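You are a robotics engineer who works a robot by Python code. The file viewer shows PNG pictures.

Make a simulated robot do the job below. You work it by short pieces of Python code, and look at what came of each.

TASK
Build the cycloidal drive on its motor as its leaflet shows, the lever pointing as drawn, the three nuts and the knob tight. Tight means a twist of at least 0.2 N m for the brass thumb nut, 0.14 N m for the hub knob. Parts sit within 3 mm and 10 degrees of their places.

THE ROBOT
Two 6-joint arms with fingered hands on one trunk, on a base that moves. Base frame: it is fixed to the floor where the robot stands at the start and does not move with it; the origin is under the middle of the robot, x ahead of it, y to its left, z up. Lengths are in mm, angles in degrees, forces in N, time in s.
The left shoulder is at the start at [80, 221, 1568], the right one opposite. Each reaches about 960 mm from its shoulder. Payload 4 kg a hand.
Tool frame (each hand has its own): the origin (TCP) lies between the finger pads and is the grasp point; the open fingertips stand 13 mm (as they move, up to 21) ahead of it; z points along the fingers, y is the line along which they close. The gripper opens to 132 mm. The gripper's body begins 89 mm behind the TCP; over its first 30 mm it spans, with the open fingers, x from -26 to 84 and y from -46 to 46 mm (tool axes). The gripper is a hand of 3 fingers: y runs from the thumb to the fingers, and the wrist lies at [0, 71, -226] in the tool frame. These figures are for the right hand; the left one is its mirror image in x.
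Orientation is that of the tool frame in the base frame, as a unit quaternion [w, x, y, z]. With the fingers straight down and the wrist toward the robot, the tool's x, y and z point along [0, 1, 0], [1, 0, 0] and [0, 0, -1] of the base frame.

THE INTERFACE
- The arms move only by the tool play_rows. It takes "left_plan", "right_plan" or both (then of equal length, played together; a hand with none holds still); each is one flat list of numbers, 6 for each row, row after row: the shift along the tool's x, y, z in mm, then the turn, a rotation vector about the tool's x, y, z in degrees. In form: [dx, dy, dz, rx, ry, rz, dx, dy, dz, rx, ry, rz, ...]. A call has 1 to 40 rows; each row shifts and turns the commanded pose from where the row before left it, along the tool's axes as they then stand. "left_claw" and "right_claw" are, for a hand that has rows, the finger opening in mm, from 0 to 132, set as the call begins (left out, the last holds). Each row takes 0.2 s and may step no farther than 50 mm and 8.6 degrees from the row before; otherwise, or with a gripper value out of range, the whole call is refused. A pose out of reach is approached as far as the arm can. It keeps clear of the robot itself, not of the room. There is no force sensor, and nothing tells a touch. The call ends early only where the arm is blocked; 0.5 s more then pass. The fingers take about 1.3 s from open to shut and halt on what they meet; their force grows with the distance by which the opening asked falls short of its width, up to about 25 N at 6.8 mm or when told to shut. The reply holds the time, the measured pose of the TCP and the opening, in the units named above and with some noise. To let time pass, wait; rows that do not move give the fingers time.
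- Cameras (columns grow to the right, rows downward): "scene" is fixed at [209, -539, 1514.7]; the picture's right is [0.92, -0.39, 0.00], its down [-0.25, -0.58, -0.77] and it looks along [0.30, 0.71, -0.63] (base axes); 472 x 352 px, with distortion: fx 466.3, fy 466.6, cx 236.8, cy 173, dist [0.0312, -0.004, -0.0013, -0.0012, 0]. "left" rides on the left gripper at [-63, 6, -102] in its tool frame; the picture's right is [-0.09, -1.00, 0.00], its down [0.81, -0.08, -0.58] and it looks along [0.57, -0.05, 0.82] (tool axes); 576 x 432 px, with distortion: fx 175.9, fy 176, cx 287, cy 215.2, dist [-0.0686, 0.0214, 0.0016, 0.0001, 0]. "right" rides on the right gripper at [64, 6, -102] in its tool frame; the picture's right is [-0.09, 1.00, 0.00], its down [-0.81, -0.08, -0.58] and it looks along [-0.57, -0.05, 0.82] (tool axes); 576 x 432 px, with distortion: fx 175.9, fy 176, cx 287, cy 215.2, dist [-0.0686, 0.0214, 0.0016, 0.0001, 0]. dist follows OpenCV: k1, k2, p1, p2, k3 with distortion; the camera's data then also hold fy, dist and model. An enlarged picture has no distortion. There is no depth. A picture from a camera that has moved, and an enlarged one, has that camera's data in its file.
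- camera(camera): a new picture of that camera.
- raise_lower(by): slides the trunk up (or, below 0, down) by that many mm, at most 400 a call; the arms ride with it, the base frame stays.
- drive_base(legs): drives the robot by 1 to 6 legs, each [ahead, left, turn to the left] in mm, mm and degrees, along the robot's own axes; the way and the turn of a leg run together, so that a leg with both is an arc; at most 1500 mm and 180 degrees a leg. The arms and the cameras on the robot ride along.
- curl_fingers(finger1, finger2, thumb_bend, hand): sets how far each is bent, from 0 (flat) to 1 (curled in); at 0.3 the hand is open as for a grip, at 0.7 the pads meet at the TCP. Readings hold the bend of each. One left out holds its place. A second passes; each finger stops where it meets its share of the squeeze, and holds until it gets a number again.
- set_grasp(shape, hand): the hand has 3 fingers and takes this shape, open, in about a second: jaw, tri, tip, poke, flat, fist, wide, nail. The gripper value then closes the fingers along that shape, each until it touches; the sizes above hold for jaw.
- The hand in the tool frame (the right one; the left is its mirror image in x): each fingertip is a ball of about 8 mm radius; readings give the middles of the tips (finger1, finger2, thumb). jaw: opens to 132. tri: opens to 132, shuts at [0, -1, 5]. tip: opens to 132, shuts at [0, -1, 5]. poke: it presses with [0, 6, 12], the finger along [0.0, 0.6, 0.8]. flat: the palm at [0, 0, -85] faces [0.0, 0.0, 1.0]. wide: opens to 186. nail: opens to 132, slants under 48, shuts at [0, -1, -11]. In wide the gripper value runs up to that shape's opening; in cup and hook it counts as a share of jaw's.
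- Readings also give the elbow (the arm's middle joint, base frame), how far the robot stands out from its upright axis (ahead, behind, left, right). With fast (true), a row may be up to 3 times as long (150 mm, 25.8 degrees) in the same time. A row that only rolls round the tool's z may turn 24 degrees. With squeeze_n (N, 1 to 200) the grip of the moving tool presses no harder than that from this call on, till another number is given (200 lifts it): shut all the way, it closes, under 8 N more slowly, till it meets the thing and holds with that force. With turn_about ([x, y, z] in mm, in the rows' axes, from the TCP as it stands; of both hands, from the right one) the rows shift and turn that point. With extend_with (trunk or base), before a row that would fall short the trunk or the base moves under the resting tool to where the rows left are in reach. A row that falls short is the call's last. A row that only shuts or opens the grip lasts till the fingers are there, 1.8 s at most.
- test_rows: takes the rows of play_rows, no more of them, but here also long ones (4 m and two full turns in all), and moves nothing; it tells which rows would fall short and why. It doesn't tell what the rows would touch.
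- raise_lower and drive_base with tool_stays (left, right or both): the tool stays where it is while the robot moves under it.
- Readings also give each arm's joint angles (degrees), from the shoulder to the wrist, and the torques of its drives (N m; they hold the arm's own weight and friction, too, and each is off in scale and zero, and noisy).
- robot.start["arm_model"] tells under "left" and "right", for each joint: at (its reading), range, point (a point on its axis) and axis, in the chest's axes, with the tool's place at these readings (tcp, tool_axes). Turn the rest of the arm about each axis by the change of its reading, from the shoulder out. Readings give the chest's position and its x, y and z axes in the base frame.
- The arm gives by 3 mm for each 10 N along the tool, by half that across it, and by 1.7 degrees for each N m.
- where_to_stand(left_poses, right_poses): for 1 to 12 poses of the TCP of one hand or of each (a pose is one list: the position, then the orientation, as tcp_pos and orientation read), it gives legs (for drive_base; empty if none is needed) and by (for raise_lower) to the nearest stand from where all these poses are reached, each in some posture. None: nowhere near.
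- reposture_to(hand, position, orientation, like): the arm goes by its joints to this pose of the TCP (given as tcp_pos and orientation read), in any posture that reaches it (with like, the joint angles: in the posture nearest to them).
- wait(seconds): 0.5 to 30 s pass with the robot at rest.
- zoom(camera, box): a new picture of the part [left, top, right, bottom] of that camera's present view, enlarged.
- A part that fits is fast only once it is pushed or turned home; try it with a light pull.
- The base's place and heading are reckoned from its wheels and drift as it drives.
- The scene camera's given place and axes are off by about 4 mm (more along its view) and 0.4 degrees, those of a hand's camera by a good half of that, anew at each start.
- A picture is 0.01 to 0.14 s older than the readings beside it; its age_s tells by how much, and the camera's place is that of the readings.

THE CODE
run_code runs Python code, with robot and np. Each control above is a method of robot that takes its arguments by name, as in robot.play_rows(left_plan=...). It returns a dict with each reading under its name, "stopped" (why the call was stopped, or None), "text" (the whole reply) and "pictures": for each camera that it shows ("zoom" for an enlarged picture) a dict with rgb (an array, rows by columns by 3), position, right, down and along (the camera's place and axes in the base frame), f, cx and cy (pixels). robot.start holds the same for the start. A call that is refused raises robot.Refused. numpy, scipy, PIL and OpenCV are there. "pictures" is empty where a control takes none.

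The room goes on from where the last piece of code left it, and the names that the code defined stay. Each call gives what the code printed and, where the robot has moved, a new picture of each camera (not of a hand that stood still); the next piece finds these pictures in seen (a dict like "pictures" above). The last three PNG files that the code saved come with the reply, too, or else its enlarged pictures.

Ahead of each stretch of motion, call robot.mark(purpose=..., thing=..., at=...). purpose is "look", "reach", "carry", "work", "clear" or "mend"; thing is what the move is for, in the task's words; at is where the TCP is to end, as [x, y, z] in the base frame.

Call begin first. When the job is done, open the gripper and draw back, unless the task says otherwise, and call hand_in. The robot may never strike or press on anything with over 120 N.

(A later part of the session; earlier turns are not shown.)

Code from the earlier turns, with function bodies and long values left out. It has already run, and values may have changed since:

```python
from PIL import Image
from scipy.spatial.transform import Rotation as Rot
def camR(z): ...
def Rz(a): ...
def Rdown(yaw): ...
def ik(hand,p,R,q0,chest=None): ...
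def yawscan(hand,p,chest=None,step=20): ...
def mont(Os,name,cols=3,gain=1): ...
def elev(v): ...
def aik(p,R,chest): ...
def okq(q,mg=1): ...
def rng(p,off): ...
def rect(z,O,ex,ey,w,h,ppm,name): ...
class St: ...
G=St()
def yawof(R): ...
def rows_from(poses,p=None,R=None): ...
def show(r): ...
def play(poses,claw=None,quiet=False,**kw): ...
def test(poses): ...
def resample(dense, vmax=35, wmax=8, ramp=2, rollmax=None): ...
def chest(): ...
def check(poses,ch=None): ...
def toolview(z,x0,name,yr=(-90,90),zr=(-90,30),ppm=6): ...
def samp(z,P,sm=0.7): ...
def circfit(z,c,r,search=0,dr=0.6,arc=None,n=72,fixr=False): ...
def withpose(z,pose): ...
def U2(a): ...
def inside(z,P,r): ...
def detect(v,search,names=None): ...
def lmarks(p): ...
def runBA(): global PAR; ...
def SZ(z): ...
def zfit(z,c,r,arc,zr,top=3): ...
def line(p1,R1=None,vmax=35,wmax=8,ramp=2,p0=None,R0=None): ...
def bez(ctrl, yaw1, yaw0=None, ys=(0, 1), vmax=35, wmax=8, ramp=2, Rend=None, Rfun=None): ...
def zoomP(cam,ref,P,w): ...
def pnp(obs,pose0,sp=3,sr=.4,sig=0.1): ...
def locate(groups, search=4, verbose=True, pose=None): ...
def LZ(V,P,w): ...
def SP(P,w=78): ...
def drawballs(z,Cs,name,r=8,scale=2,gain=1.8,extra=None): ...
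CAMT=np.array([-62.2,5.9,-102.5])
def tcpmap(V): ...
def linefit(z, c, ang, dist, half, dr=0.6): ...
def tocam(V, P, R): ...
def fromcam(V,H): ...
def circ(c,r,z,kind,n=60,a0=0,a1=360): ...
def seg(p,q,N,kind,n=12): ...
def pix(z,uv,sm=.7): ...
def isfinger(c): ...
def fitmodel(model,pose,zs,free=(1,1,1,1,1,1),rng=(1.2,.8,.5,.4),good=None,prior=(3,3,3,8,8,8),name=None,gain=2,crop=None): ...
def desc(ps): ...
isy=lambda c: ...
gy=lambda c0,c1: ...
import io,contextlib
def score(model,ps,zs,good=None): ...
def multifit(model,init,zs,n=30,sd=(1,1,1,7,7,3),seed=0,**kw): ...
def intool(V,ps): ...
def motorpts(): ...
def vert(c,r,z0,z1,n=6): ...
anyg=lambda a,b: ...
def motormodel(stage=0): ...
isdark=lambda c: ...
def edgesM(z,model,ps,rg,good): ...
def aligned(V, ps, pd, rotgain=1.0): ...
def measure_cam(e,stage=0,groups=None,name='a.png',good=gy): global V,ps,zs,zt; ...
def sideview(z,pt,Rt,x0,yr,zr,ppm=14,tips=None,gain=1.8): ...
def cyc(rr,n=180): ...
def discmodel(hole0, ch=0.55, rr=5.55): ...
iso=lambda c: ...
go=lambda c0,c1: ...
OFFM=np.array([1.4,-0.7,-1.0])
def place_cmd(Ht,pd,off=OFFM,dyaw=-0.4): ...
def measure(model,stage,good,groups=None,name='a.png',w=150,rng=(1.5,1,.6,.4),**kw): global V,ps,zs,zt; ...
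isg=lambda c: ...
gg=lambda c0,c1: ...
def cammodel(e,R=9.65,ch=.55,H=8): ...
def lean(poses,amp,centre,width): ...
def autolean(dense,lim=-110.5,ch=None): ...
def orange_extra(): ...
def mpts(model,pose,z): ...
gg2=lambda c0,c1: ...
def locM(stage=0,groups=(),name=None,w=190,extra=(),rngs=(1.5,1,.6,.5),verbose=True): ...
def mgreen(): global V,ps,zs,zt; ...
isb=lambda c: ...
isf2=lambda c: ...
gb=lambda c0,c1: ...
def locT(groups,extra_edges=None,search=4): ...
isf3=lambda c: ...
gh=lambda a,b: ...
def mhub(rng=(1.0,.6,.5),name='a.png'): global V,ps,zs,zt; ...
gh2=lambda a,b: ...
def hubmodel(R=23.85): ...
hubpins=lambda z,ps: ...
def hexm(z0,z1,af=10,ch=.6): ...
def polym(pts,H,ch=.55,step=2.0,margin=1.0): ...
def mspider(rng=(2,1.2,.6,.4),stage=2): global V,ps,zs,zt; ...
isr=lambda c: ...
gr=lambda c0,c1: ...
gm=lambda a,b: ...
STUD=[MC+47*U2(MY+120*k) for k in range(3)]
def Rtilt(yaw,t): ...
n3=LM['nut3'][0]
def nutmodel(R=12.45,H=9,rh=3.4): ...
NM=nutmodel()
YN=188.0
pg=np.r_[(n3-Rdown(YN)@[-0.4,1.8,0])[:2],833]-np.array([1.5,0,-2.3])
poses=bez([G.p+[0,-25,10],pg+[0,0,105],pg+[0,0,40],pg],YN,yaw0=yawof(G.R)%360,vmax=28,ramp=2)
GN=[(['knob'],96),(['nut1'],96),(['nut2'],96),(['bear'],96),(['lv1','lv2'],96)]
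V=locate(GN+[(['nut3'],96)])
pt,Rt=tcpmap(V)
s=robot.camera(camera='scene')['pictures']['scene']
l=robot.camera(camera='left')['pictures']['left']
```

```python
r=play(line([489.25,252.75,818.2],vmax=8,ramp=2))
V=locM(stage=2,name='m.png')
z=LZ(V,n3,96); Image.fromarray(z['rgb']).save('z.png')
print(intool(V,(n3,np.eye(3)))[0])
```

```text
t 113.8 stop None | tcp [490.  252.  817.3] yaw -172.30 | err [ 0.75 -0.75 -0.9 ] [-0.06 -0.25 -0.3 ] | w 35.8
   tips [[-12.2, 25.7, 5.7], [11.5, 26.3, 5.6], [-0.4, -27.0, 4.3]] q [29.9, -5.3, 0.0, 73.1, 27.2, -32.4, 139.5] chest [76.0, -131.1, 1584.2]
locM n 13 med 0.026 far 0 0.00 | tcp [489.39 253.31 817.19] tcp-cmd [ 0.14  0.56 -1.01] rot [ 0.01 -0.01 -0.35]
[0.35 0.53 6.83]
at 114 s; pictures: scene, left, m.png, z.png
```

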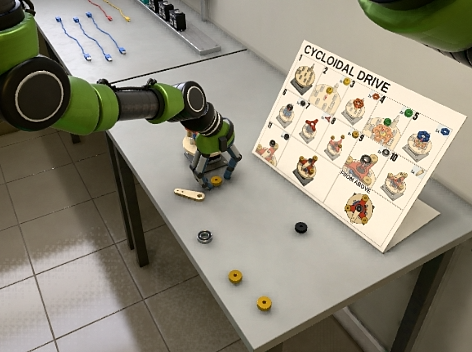

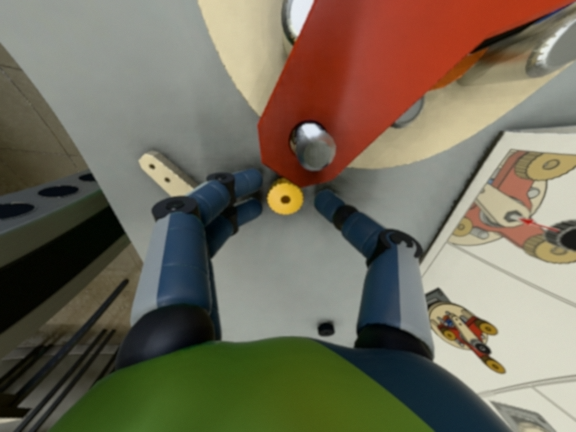

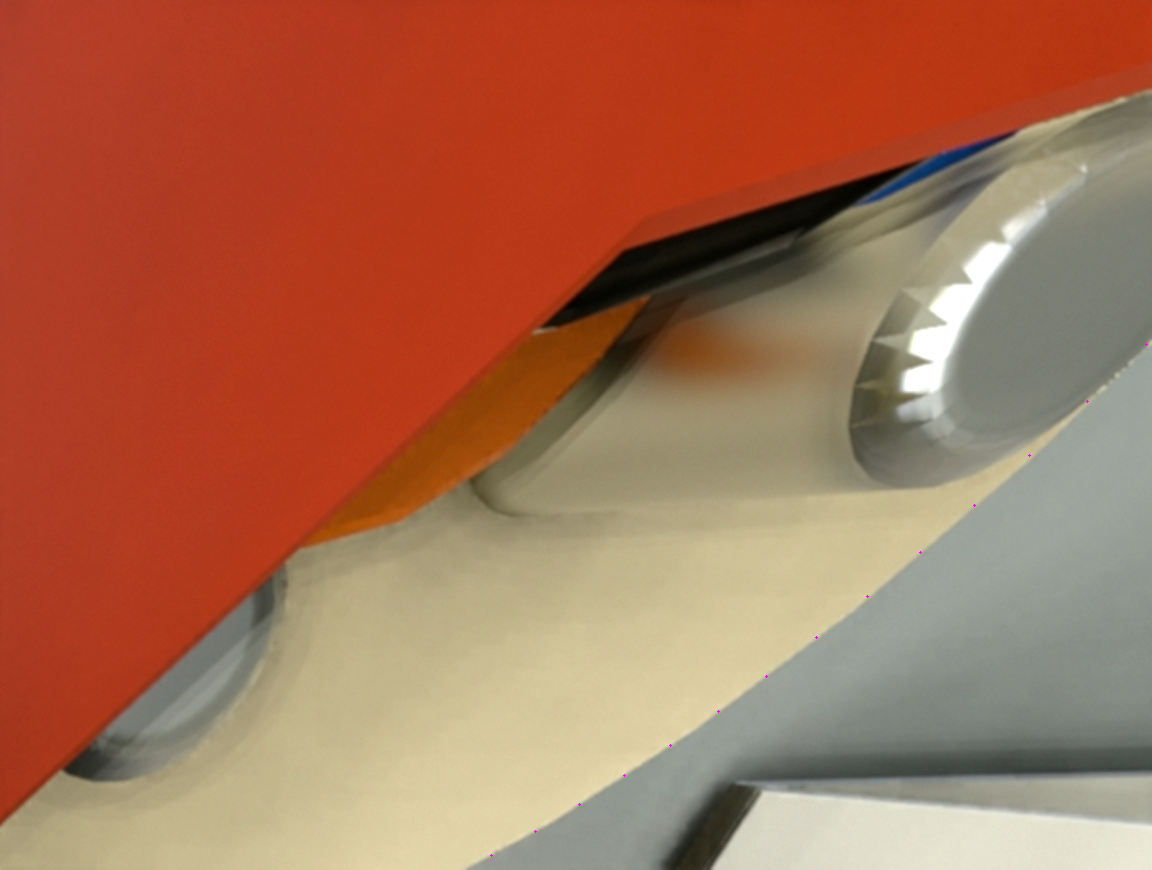

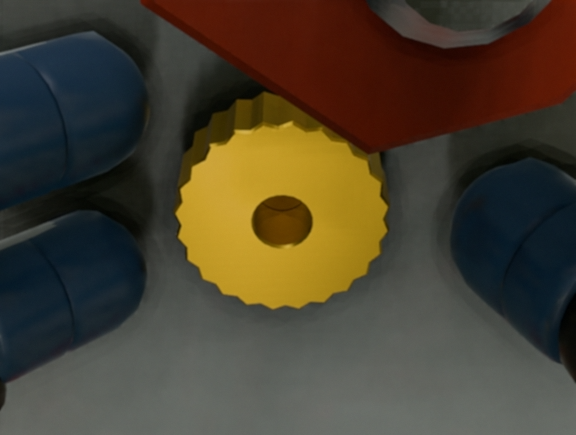

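```python
r=play([(np.array([489.6,252.6,816.5]),G.R),(np.array([489.8,252.5,815.2]),G.R)])
r=play([(G.p,G.R)]*3,claw=0,squeeze_n=14)
V=locM(stage=2)
z=LZ(V,n3,96); Image.fromarray(z['rgb']).save('z.png')
zs=SP(n3,40); Image.fromarray(zs['rgb']).save('zs.png')
```

```text
t 114.7 stop None | tcp [491.8 251.2 814.2] yaw -172.13 | err [ 2.  -1.3 -1. ] [-0.08 -0.09 -0.13] | w 37.0
   tips [[-12.1, 25.7, 4.6], [11.8, 26.5, 4.4], [-0.4, -27.0, 4.3]] q [29.8, -4.9, 0.0, 72.3, 26.9, -32.2, 139.7] chest [73.8, -131.0, 1583.9]
t 115.9 stop None | tcp [491.6 251.8 814.6] yaw -172.13 | err [ 1.8 -0.7 -0.6] [ 0.03 -0.48 -0.13] | w 19.0
   tips [[-12.0, 16.6, 4.9], [12.4, 16.7, 5.1], [-0.5, -18.4, 3.7]] q [29.8, -4.9, 0.0, 72.3, 27.3, -31.9, 139.4] chest [76.2, -130.5, 1583.8]
locM n 13 med 0.012 far 0 0.00 | tcp [491.8  253.49 814.81] tcp-cmd [ 2.    0.99 -0.39] rot [ 0.02 -0.03 -0.36]
at 116 s; pictures: scene, left, z.png, zs.png
```

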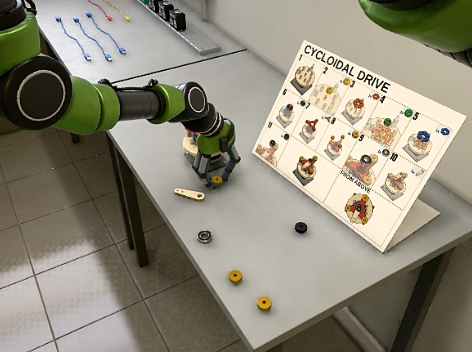

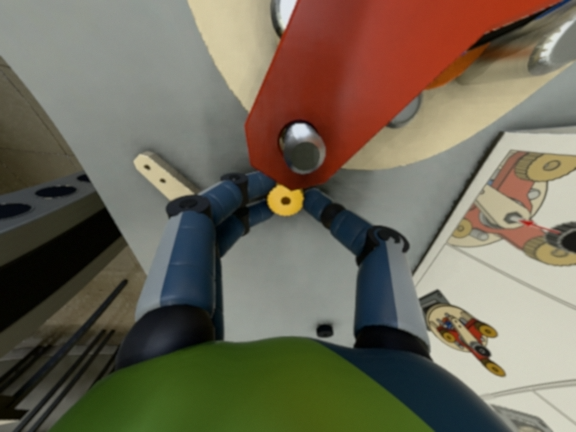

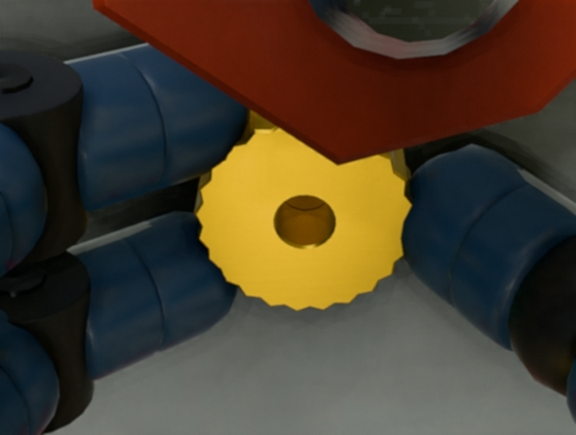

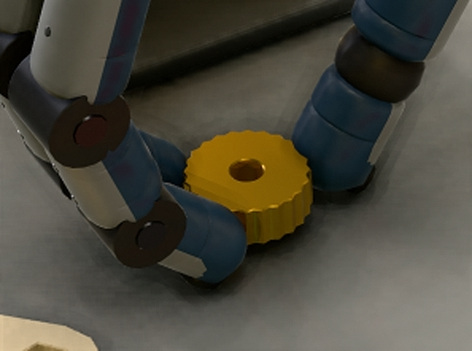

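```python
p0=G.p.copy();R0=G.R.copy()
lift=[(p0+[0,0,h],R0) for h in np.cumsum([1,2,4,8,14,20])]
tgt=np.array([546.1-2+1.0,357.4+0.4,918.5])
sv=(G.p.copy(),G.R.copy()); G.p=lift[-1][0]
path=bez([[p0[0]+2,p0[1],945],[535,300,955],[tgt[0],tgt[1],955],tgt],190,yaw0=188,vmax=30,ramp=2)
G.p,G.R=sv
P=np.array([p for p,R in lift+path]); print(P.round(1)); print(check(lift+path))
```

```text
[[489.8 252.5 816.2]
 [489.8 252.5 818.2]
 [489.8 252.5 822.2]
 [489.8 252.5 830.2]
 [489.8 252.5 844.2]
 [489.8 252.5 864.2]
 [490.2 252.7 872.9]
 [492.3 254.7 890.2]
 [499.2 262.9 914. ]
 [509.9 278.  932.4]
 [522.  298.4 943.2]
 [533.3 321.8 946.4]
 [541.9 345.5 940. ]
 [544.8 356.4 927.1]
 [545.1 357.8 918.5]]
15 rows; q min [ 30.  -9.   0.  72.  18. -55. 140.] max [ 38.   6.   0.  94.  26. -32. 150.] jump 5.0
True
at 116 s; pictures: none, as the robot has not moved
```

```python
robot.mark(purpose='carry',thing='brass thumb nut',at=[546,357,911])
r=play(lift+path)
V=locM(stage=2,name='m.png')
pt,Rt=tcpmap(V)
c=pt+Rt@[0,1,4.5]
z=LZ(V,c+[0,0,-8],96); Image.fromarray(z['rgb']).resize((1152,870),Image.BICUBIC).save('z.png')
zs=SP(c+[0,0,-10],44); Image.fromarray(zs['rgb']).resize((944,702),Image.BICUBIC).save('zs.png')
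```

```text
t 119.3 stop None | tcp [545.8 355.7 916.2] yaw -170.34 | err [ 0.7 -2.1 -2.3] [-0.47 -0.2  -0.34] | w 19.5
   tips [[-12.0, 16.6, 4.9], [12.4, 16.7, 5.1], [0.2, -16.3, 3.1]] q [38.4, 5.4, 0.0, 79.0, 24.1, -50.6, 141.6] chest [74.9, -129.5, 1584.5]
locM n 60 med 0.062 far 0 0.00 | tcp [546.42 356.41 915.22] tcp-cmd [ 1.32 -1.39 -3.28] rot [-0.4   0.22 -0.68]
at 119 s; pictures: scene, left, m.png, z.png, zs.png
```

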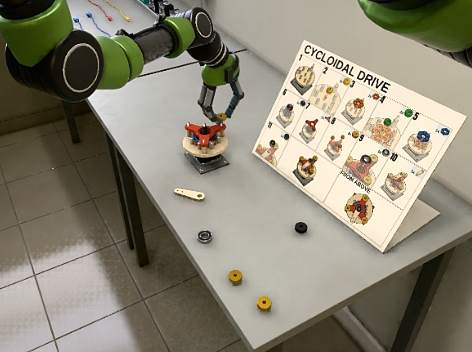

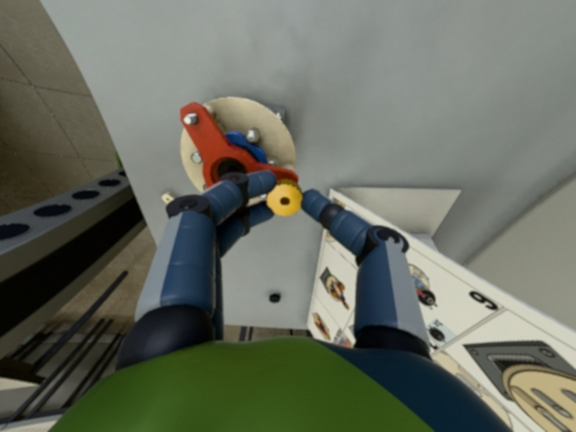

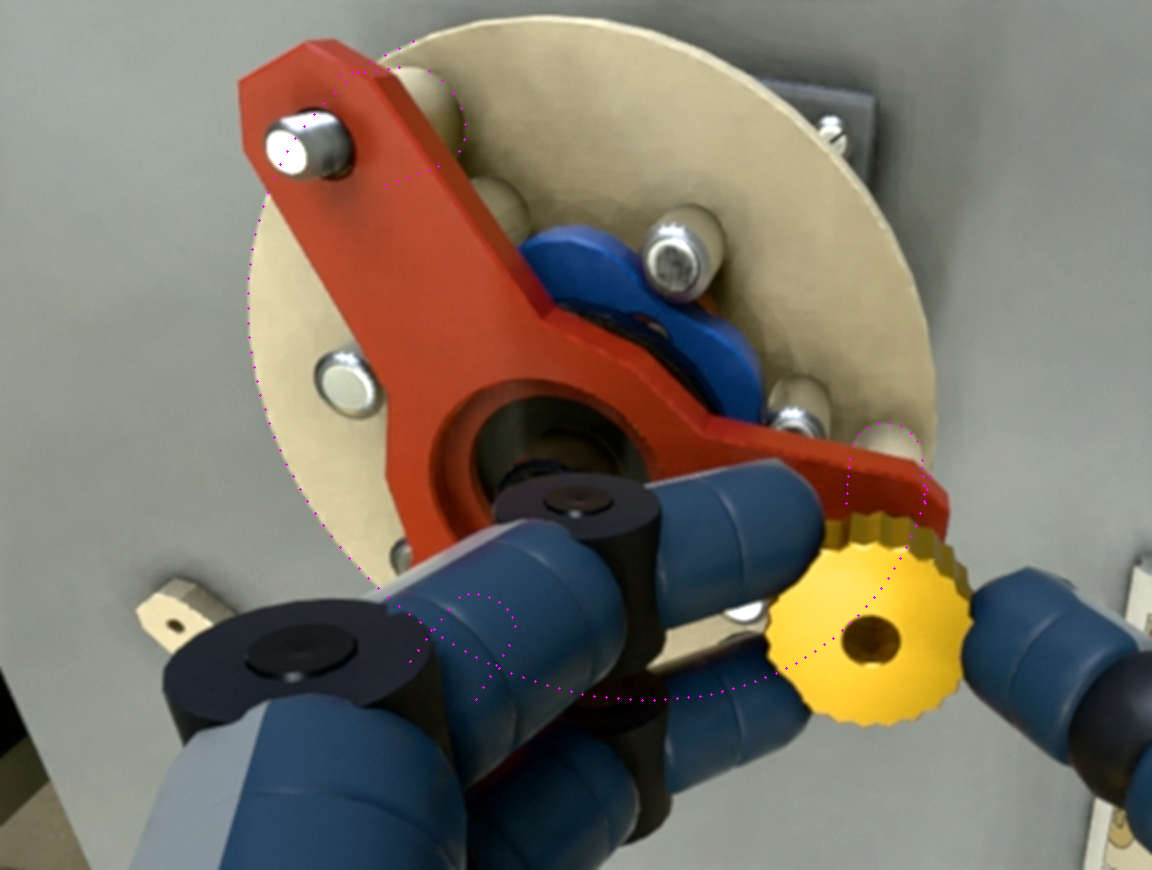

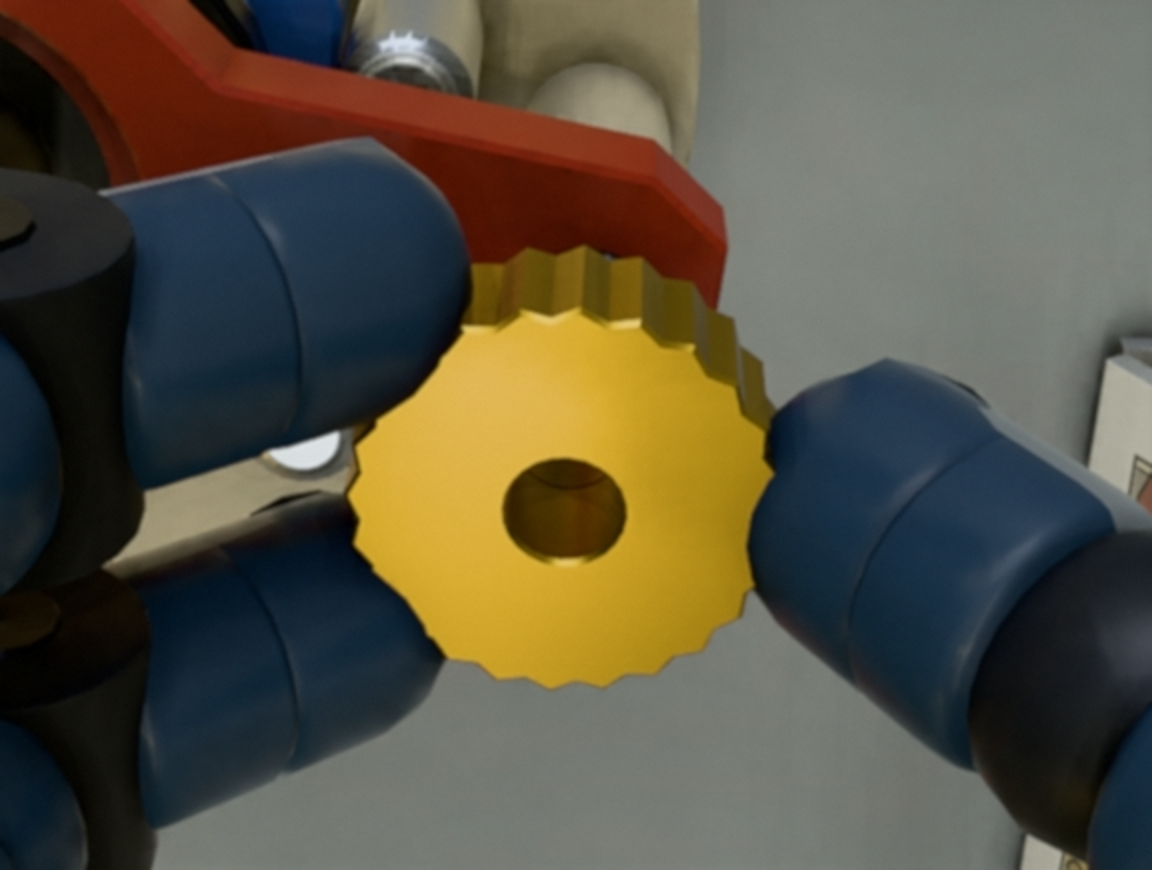

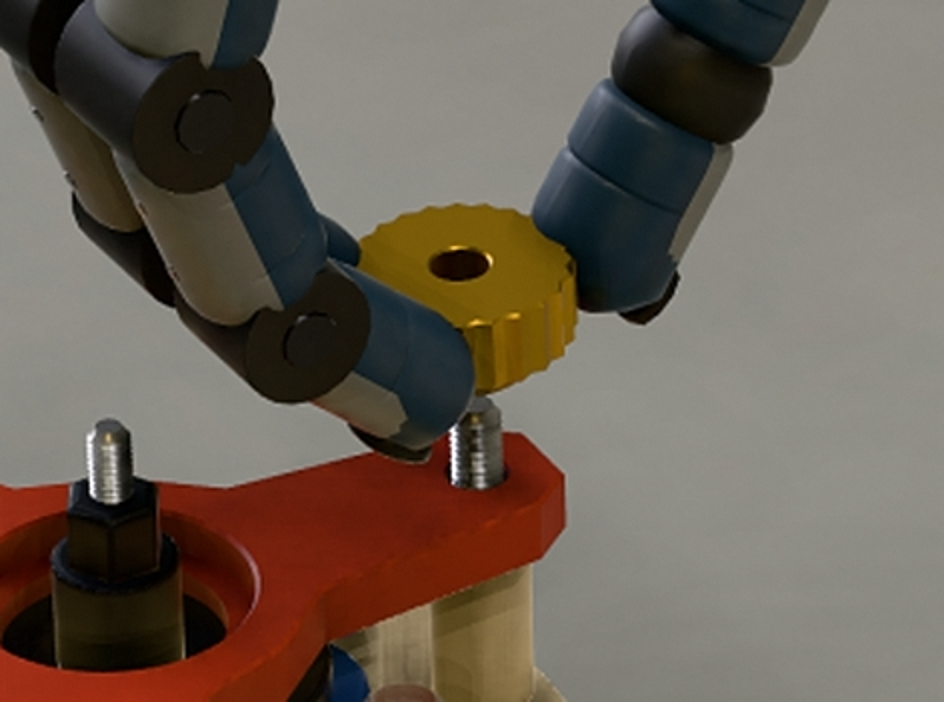

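```python
zl=LZ(V,c,60); zs=SP(c+[0,0,-6],36)
ps=multifit(NM,(c,np.eye(3)),[zl,zs],n=12,sd=(1,1,1,5,5,0),free=(1,1,1,1,1,0),good=gy,name='f.png')
print(desc(ps)); print(intool(V,ps))
```

```text
41.9 p [544.52 356.55 912.51] heading 0.0 tilt 1.6 toward -173
41.9 p [544.52 356.57 912.52] heading 0.0 tilt 1.7 toward -176
41.9 p [544.5  356.54 912.52] heading -0.0 tilt 1.8 toward -171
36.5 p [544.58 356.25 911.99] heading 0.0 tilt 3.2 toward -165
fit n [81, 78] med res 0.110 dx [ 0.02  0.    0.01 -0.05 -0.12  0.  ]
p [544.54 356.55 912.52] heading 0.0 tilt 1.7 toward -175
(array([-0.46,  1.82,  2.7 ]), array([[ 0.16, -0.99,  0.  ],
       [-0.99, -0.16,  0.04],
       [-0.03, -0.01, -1.  ]]))
at 119 s; pictures: f.png
```

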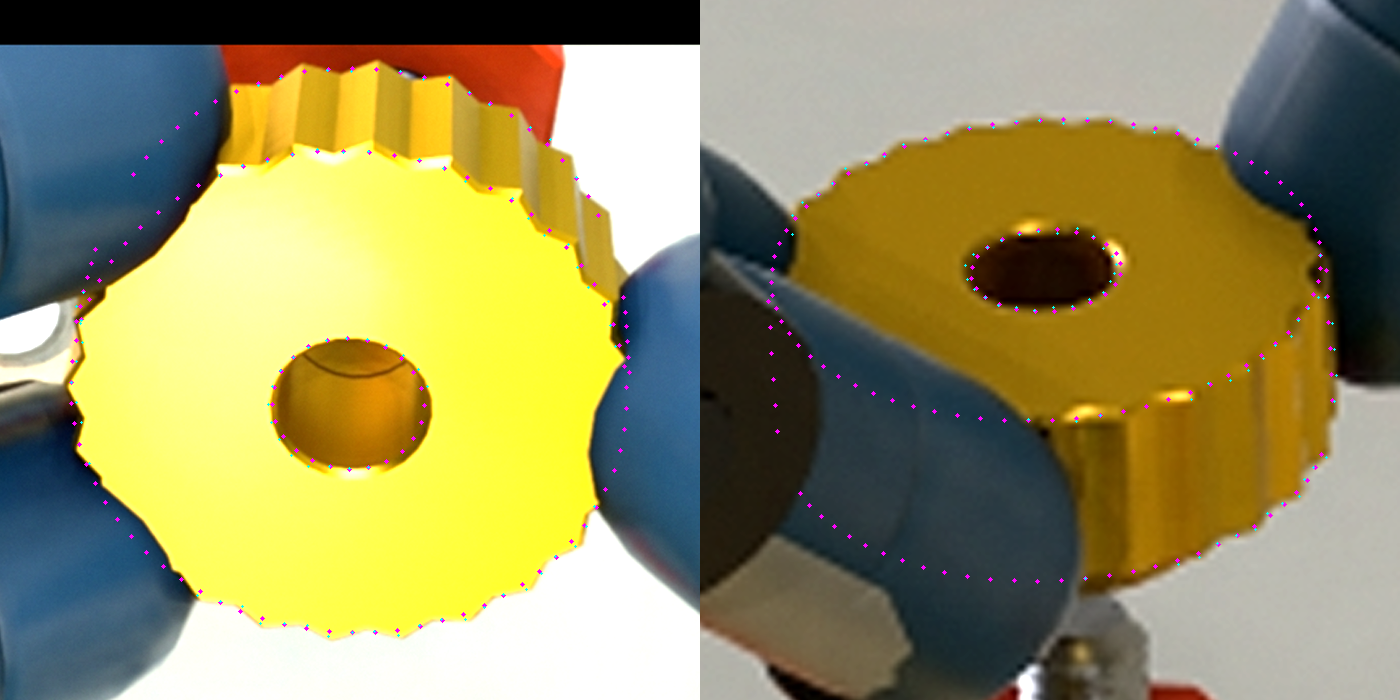

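```python
st=STUD[0]+[0,0,893.1]
z2=SP(st+[0,0,-3],16)
pts=np.vstack([circ(STUD[0],2.95,zz,'all',24)['P'] for zz in (884,892.2)]+[circ(STUD[0],2.0,893.1,'all',24)['P']])
drawballs(z2,[], 'zs.png',gain=1.3,extra=pts)
im=Image.open('zs.png'); print(im.size)
```

```text
(944, 702)
at 119 s; pictures: zs.png
```

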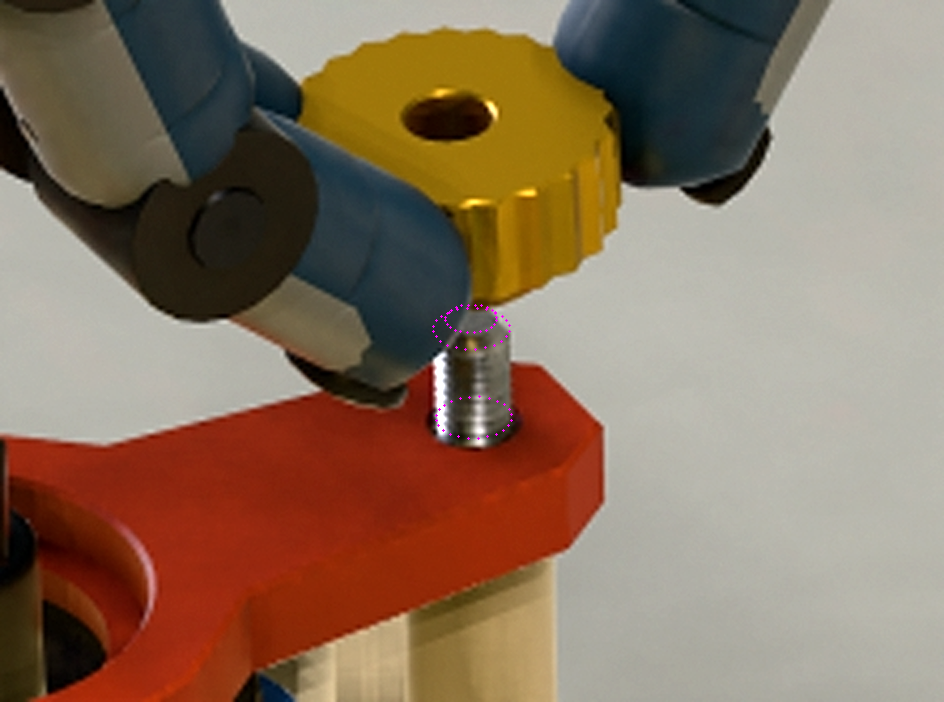

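```python
HELD=tocam(V,ps[0],ps[1])
pd=(STUD[0]+[0,0,893.1+13.2+1.0],np.eye(3))
Rup=Rot.from_rotvec(np.cross(ps[1][:,2],[0,0,1])).as_matrix()@ps[1]
pc,Rc=aligned(V,ps,(pd[0],Rup),rotgain=0.8)
print(pc-G.p, np.degrees(Rot.from_matrix(Rc@G.R.T).as_rotvec()))
r=play(line(pc,Rc,vmax=2.5,ramp=1))
def nutfit(V,init=None,name='f.png',n=6):
    init=fromcam(V,HELD) if init is None else init
    zl=LZ(V,init[0],60); zs=SP(init[0]+[0,0,-6],36)
    ps=multifit(NM,init,[zl,zs],n=n,sd=(.5,.5,.5,2,2,0),free=(1,1,1,1,1,0),good=gy,name=name)
    print(desc(ps),'| bottom',(ps[0]-13.2*ps[1][:,2]).round(2),'| in tool',intool(V,ps)[0]); return ps
V=locM(stage=2); ps=nutfit(V)
```

```text
[ 1.63  0.86 -5.27] [-0.12  1.39 -0.  ]
t 120.5 stop None | tcp [547.8 357.7 911. ] yaw -170.51 | err [ 1.07 -0.96 -2.23] [-0.07 -0.19 -0.51] | w 19.5
   tips [[-12.0, 16.6, 4.9], [12.4, 16.7, 5.1], [0.2, -16.3, 3.1]] q [37.9, 6.7, 0.0, 76.8, 22.7, -50.4, 142.3] chest [75.1, -129.3, 1584.5]
locM n 58 med 0.058 far 0 0.00 | tcp [549.43 358.93 910.86] tcp-cmd [ 2.7   0.27 -2.37] rot [-0.06 -0.12 -0.49]
40.4 p [547.5  358.7  907.48] heading 0.2 tilt 0.7 toward -147
40.3 p [547.53 358.7  907.47] heading 0.2 tilt 0.8 toward -153
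40.2 p [547.52 358.69 907.47] heading 0.2 tilt 0.8 toward -153
40.2 p [547.53 358.7  907.47] heading 0.2 tilt 0.8 toward -151
fit n [81, 79] med res 0.107 dx [ 0.01  0.   -0.   -0.05 -0.17  0.  ]
p [547.5  358.7  907.48] heading 0.2 tilt 0.9 toward -156 | bottom [547.69 358.78 894.28] | in tool [-0.09  1.86  3.42]
at 120 s; pictures: scene, left, f.png
```

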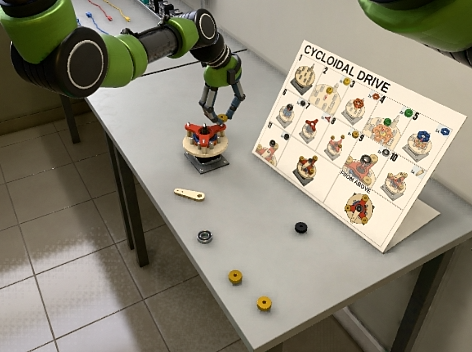

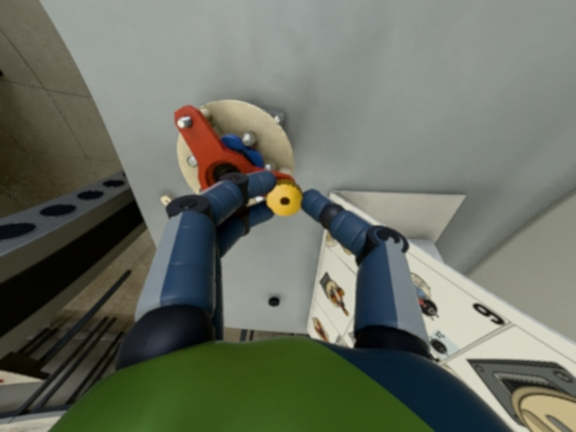

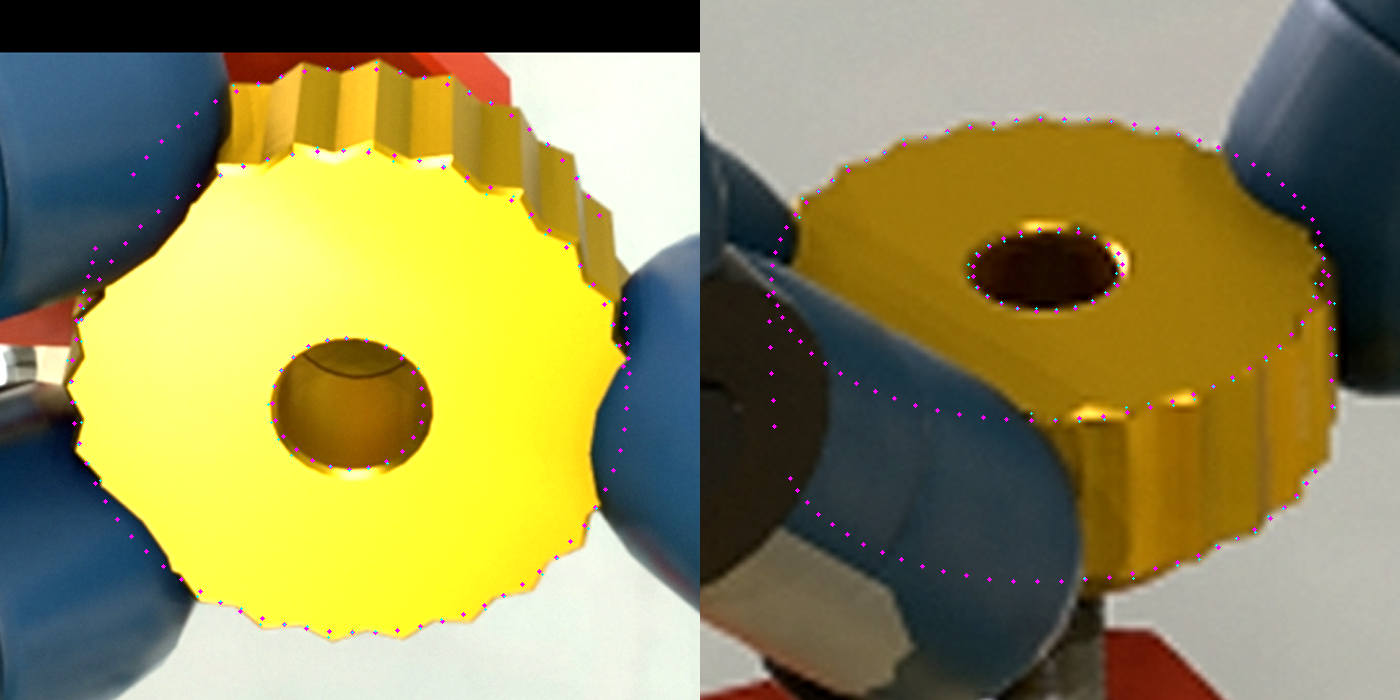

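```python
p=G.p.copy();R=G.R.copy()
r=play([(p+[-1.1,-.95,-.2],R),(p+[-1.1,-.95,-.6],R),(p+[-1.1,-.95,-1.6],R),(p+[-1.1,-.95,-2.8],R)])
V=locM(stage=2); ps=nutfit(V)
print(r['left_joint torques'])
```

```text
t 121.5 stop None | tcp [547.2 357.3 908. ] yaw -170.51 | err [ 1.57 -0.41 -2.43] [ 0.01 -0.1  -0.51] | w 19.5
   tips [[-12.0, 16.6, 4.9], [12.4, 16.7, 5.1], [0.2, -16.3, 3.1]] q [37.9, 6.6, 0.0, 76.5, 22.7, -50.0, 142.1] chest [74.9, -129.5, 1584.5]
locM n 54 med 0.069 far 0 0.00 | tcp [548.04 358.47 908.38] tcp-cmd [ 2.41  0.76 -2.05] rot [-0.07 -0.17 -0.49]
41.6 p [546.32 358.34 905.17] heading 0.2 tilt 0.7 toward 118
41.6 p [546.34 358.34 905.15] heading 0.2 tilt 0.7 toward 133
41.6 p [546.33 358.34 905.15] heading 0.2 tilt 0.6 toward 116
41.4 p [546.33 358.34 905.15] heading 0.2 tilt 0.6 toward 125
fit n [80, 68] med res 0.078 dx [ 0.01  0.03 -0.   -0.16  0.1   0.  ]
p [546.33 358.37 905.17] heading 0.2 tilt 0.8 toward 106 | bottom [546.38 358.19 891.97] | in tool [-0.18  1.63  3.25]
[1.05, 8.6, 0.16, 6.52, 0.2, 0.71, -0.32]
at 122 s; pictures: scene, f.png
```

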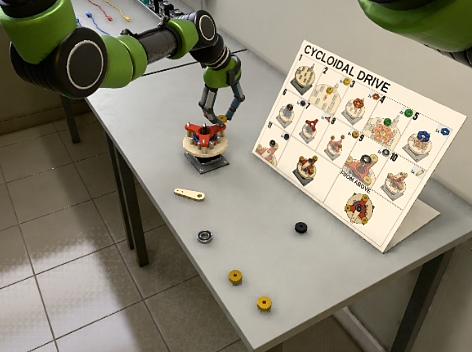

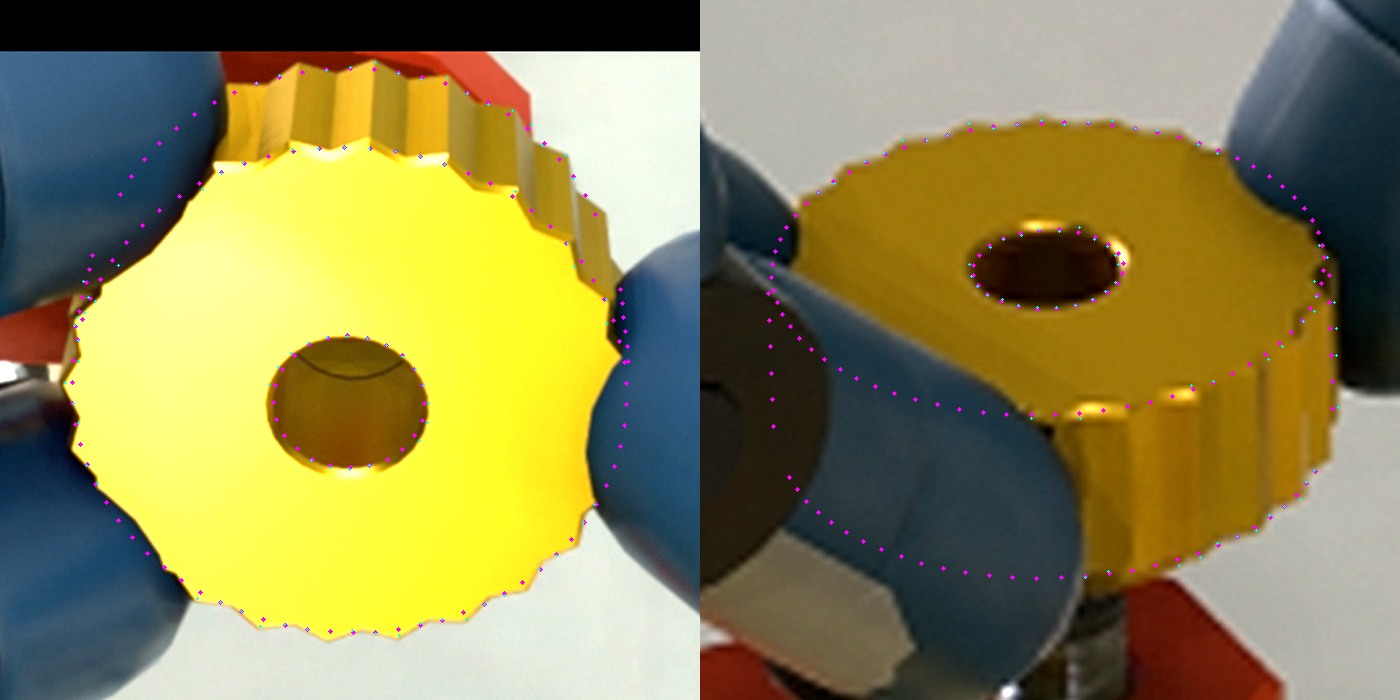

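```python
p=G.p.copy();R=G.R.copy()
r=play([(p+[-.1,-.5,-1],R),(p+[-.1,-.5,-2],R)])
V=locM(stage=2); ps=nutfit(V)
print(r['left_joint torques'])
```

```text
t 122.2 stop None | tcp [546.9 355.9 906.7] yaw -170.51 | err [ 1.37 -1.31 -1.73] [ 0.01 -0.1  -0.51] | w 19.5
   tips [[-12.0, 16.6, 4.9], [12.4, 16.7, 5.1], [0.2, -16.3, 3.1]] q [37.8, 6.5, 0.0, 76.2, 22.8, -49.6, 142.1] chest [75.0, -129.4, 1584.5]
locM n 56 med 0.064 far 0 0.00 | tcp [547.99 357.15 905.6 ] tcp-cmd [ 2.46 -0.06 -2.83] rot [-0.16  0.02 -0.63]
42.0 p [546.04 357.16 902.57] heading 0.1 tilt 0.8 toward -147
41.8 p [546.05 357.16 902.56] heading 0.1 tilt 0.9 toward -149
41.8 p [546.03 357.16 902.58] heading 0.0 tilt 1.0 toward -148
41.7 p [546.04 357.16 902.57] heading 0.1 tilt 0.9 toward -147
fit n [83, 80] med res 0.107 dx [-0.03 -0.    0.01  0.06 -0.36  0.  ]
p [546.01 357.16 902.59] heading 0.1 tilt 1.2 toward -154 | bottom [546.26 357.28 889.39] | in tool [-0.34  1.87  3.06]
[0.56, 7.47, -0.41, 6.81, 0.28, 0.54, -0.26]
at 122 s; pictures: scene, f.png
```

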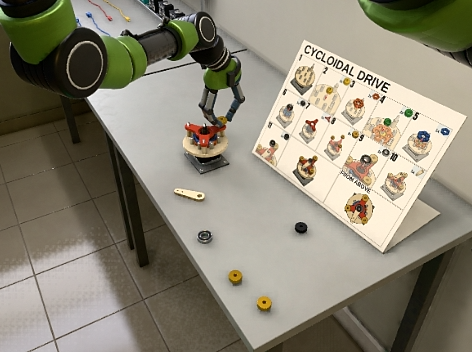

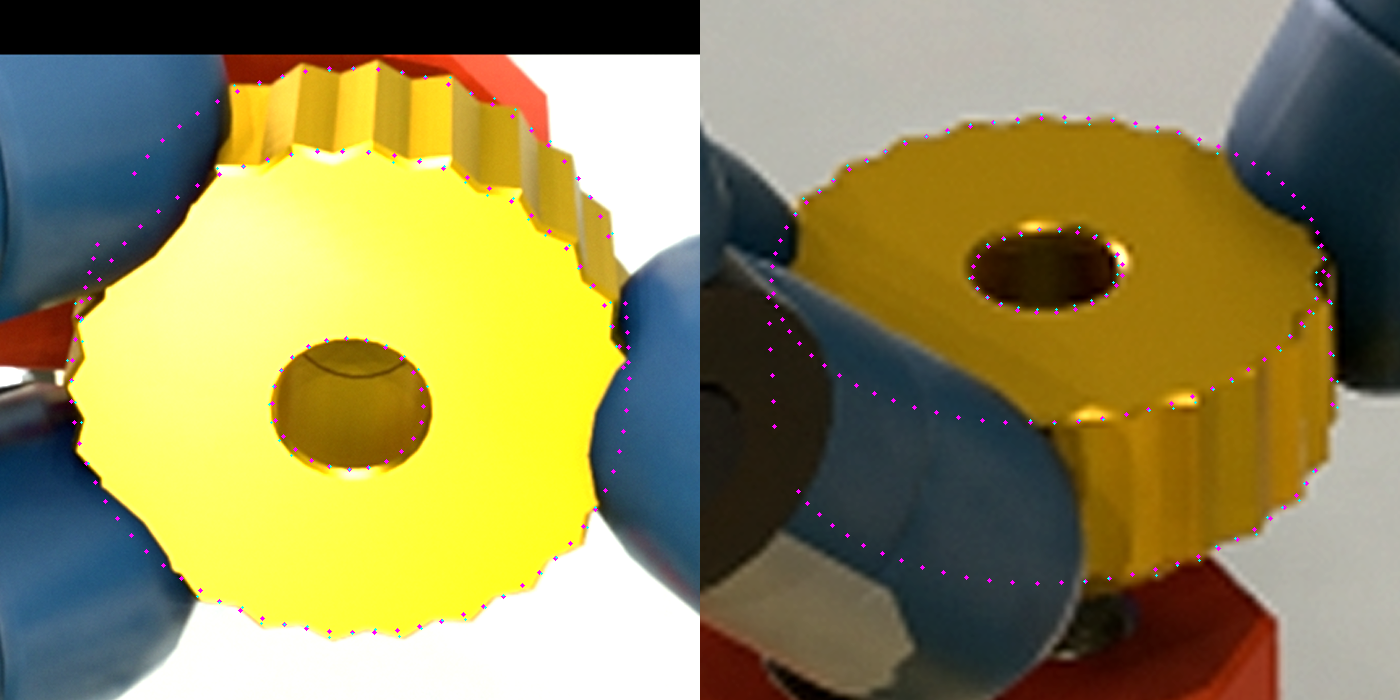

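```python
p=G.p.copy();R=G.R.copy()
r=play([(p+[0,0,-1],R),(p+[0,0,-2.2],R)])
V=locM(stage=2); ps=nutfit(V)
print(r['left_joint torques'])
```

```text
t 123.1 stop None | tcp [547.1 357.3 903.3] yaw -170.51 | err [ 1.57  0.09 -2.93] [ 0.01 -0.1  -0.51] | w 19.4
   tips [[-12.0, 16.6, 4.9], [12.4, 16.7, 5.1], [0.2, -16.3, 3.1]] q [37.9, 6.6, 0.0, 75.8, 23.0, -49.3, 141.8] chest [75.4, -129.4, 1584.5]
locM n 58 med 0.073 far 0 0.00 | tcp [546.35 356.81 900.35] tcp-cmd [ 0.82 -0.4  -5.88] rot [-0.74  0.16 -1.  ]
31.1 p [544.58 357.24 897.97] heading -0.3 tilt 2.3 toward -169
30.9 p [544.59 357.26 897.97] heading -0.3 tilt 1.8 toward -168
30.8 p [544.57 357.31 898.  ] heading -0.3 tilt 0.7 toward -166
30.8 p [544.63 357.05 897.53] heading -0.3 tilt 1.0 toward 169
fit n [84, 47] med res 0.104 dx [-0.    0.04 -0.05 -0.09  0.62  0.  ]
p [544.58 357.28 897.92] heading -0.3 tilt 1.6 toward -168 | bottom [544.94 357.36 884.72] | in tool [-0.77  1.6   2.47]
[1.26, 7.01, -0.11, 6.29, -0.01, 0.39, -0.36]
at 123 s; pictures: scene, f.png
```

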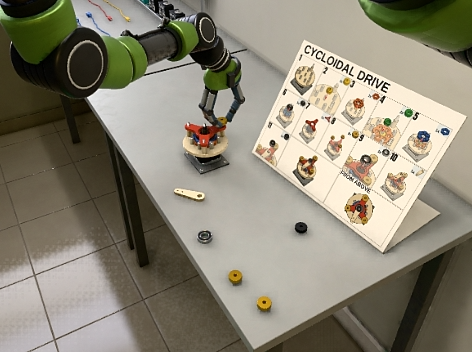

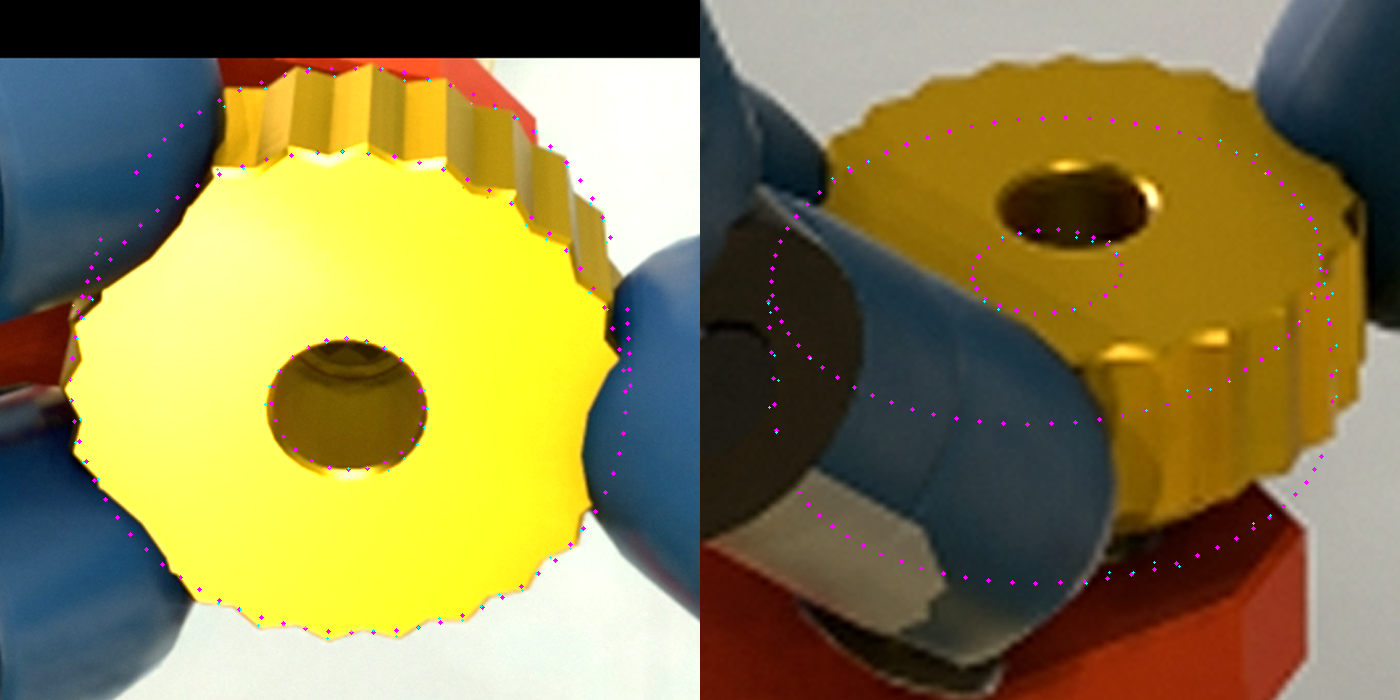

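```python
def nutz(xy,z0,name=None,model=None,good=None,w=36):
    model=NM if model is None else model
    zs=SP(np.array([xy[0],xy[1],z0-6]),w)
    best=None
    for dz in np.arange(-3,3.1,1):
        with contextlib.redirect_stdout(io.StringIO()):
            p=fitmodel(model,(np.array([xy[0],xy[1],z0+dz]),np.eye(3)),[zs],free=(1,0,1,0,0,0),good=good or gy,prior=(1,1,5,1,1,1))
        s=score(model,p,[zs],good or gy)
        if best is None or s>best[0]: best=(s,p)
    p=fitmodel(model,best[1],[zs],free=(1,0,1,0,0,0),good=good or gy,rng=(.4,),name=name)
    print('nut top',p[0].round(2),'score %.1f'%best[0]); return p
ps=nutz(STUD[0],901,name='f.png')
zs=SP(STUD[0]+[0,0,893],30); Image.fromarray(zs['rgb']).resize((944,702),Image.BICUBIC).save('zs.png')
```

```text
fit n [82] med res 0.107 dx [-0.    0.   -0.02  0.    0.    0.  ]
nut top [546.18 357.4  900.72] score 20.3
at 123 s; pictures: f.png, zs.png
```

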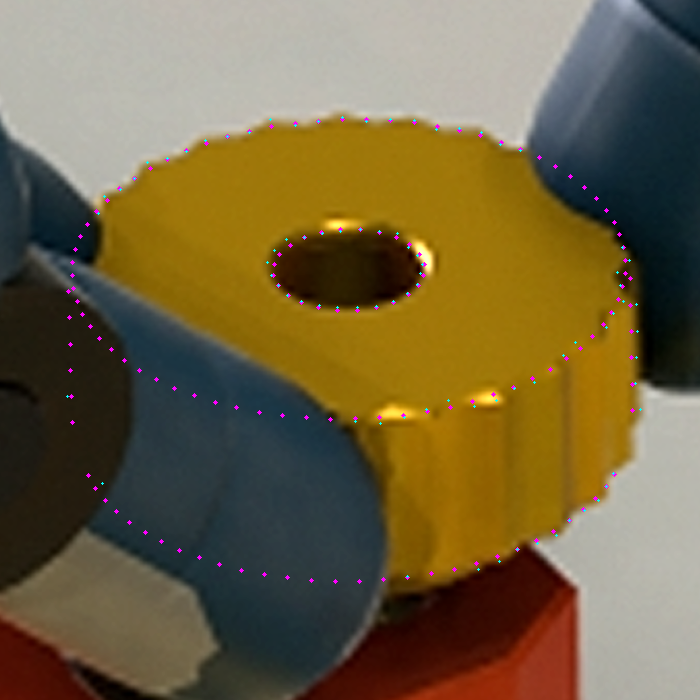

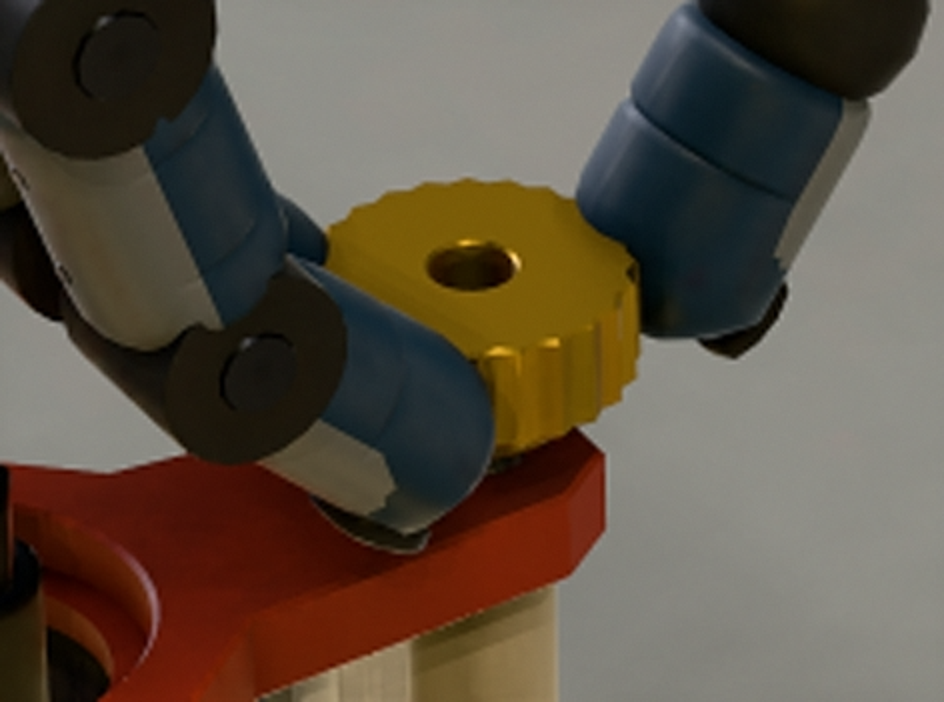

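```python
p=G.p.copy();R=G.R.copy()
r=play([(p+[0,0,-0.8],R),(p+[0,0,-1.6],R)])
ps=nutz(STUD[0],899.5,name='f.png')
print(r['left_joint torques'])
ref=robot.camera(camera='left')['pictures']['left']
z=zoomP('left',ref,np.array(ref['position'])+camR(ref)@HELD[0],60); Image.fromarray(z['rgb']).resize((1152,870),Image.BICUBIC).save('z.png')
```

```text
t 123.9 stop None | tcp [546.7 357.3 903. ] yaw -170.51 | err [ 1.17  0.09 -1.63] [ 0.01 -0.1  -0.51] | w 18.7
   tips [[-11.6, 15.2, 4.6], [11.8, 15.5, 5.8], [-0.1, -17.7, 3.7]] q [37.9, 6.7, 0.0, 75.6, 23.0, -49.2, 141.7] chest [74.7, -129.9, 1584.5]
fit n [79] med res 0.106 dx [-0.01  0.    0.    0.    0.    0.  ]
nut top [546.17 357.4  900.72] score 20.1
[1.15, 6.82, 0.24, 6.23, 0.09, 0.42, -0.44]
at 124 s; pictures: scene, f.png, z.png
```

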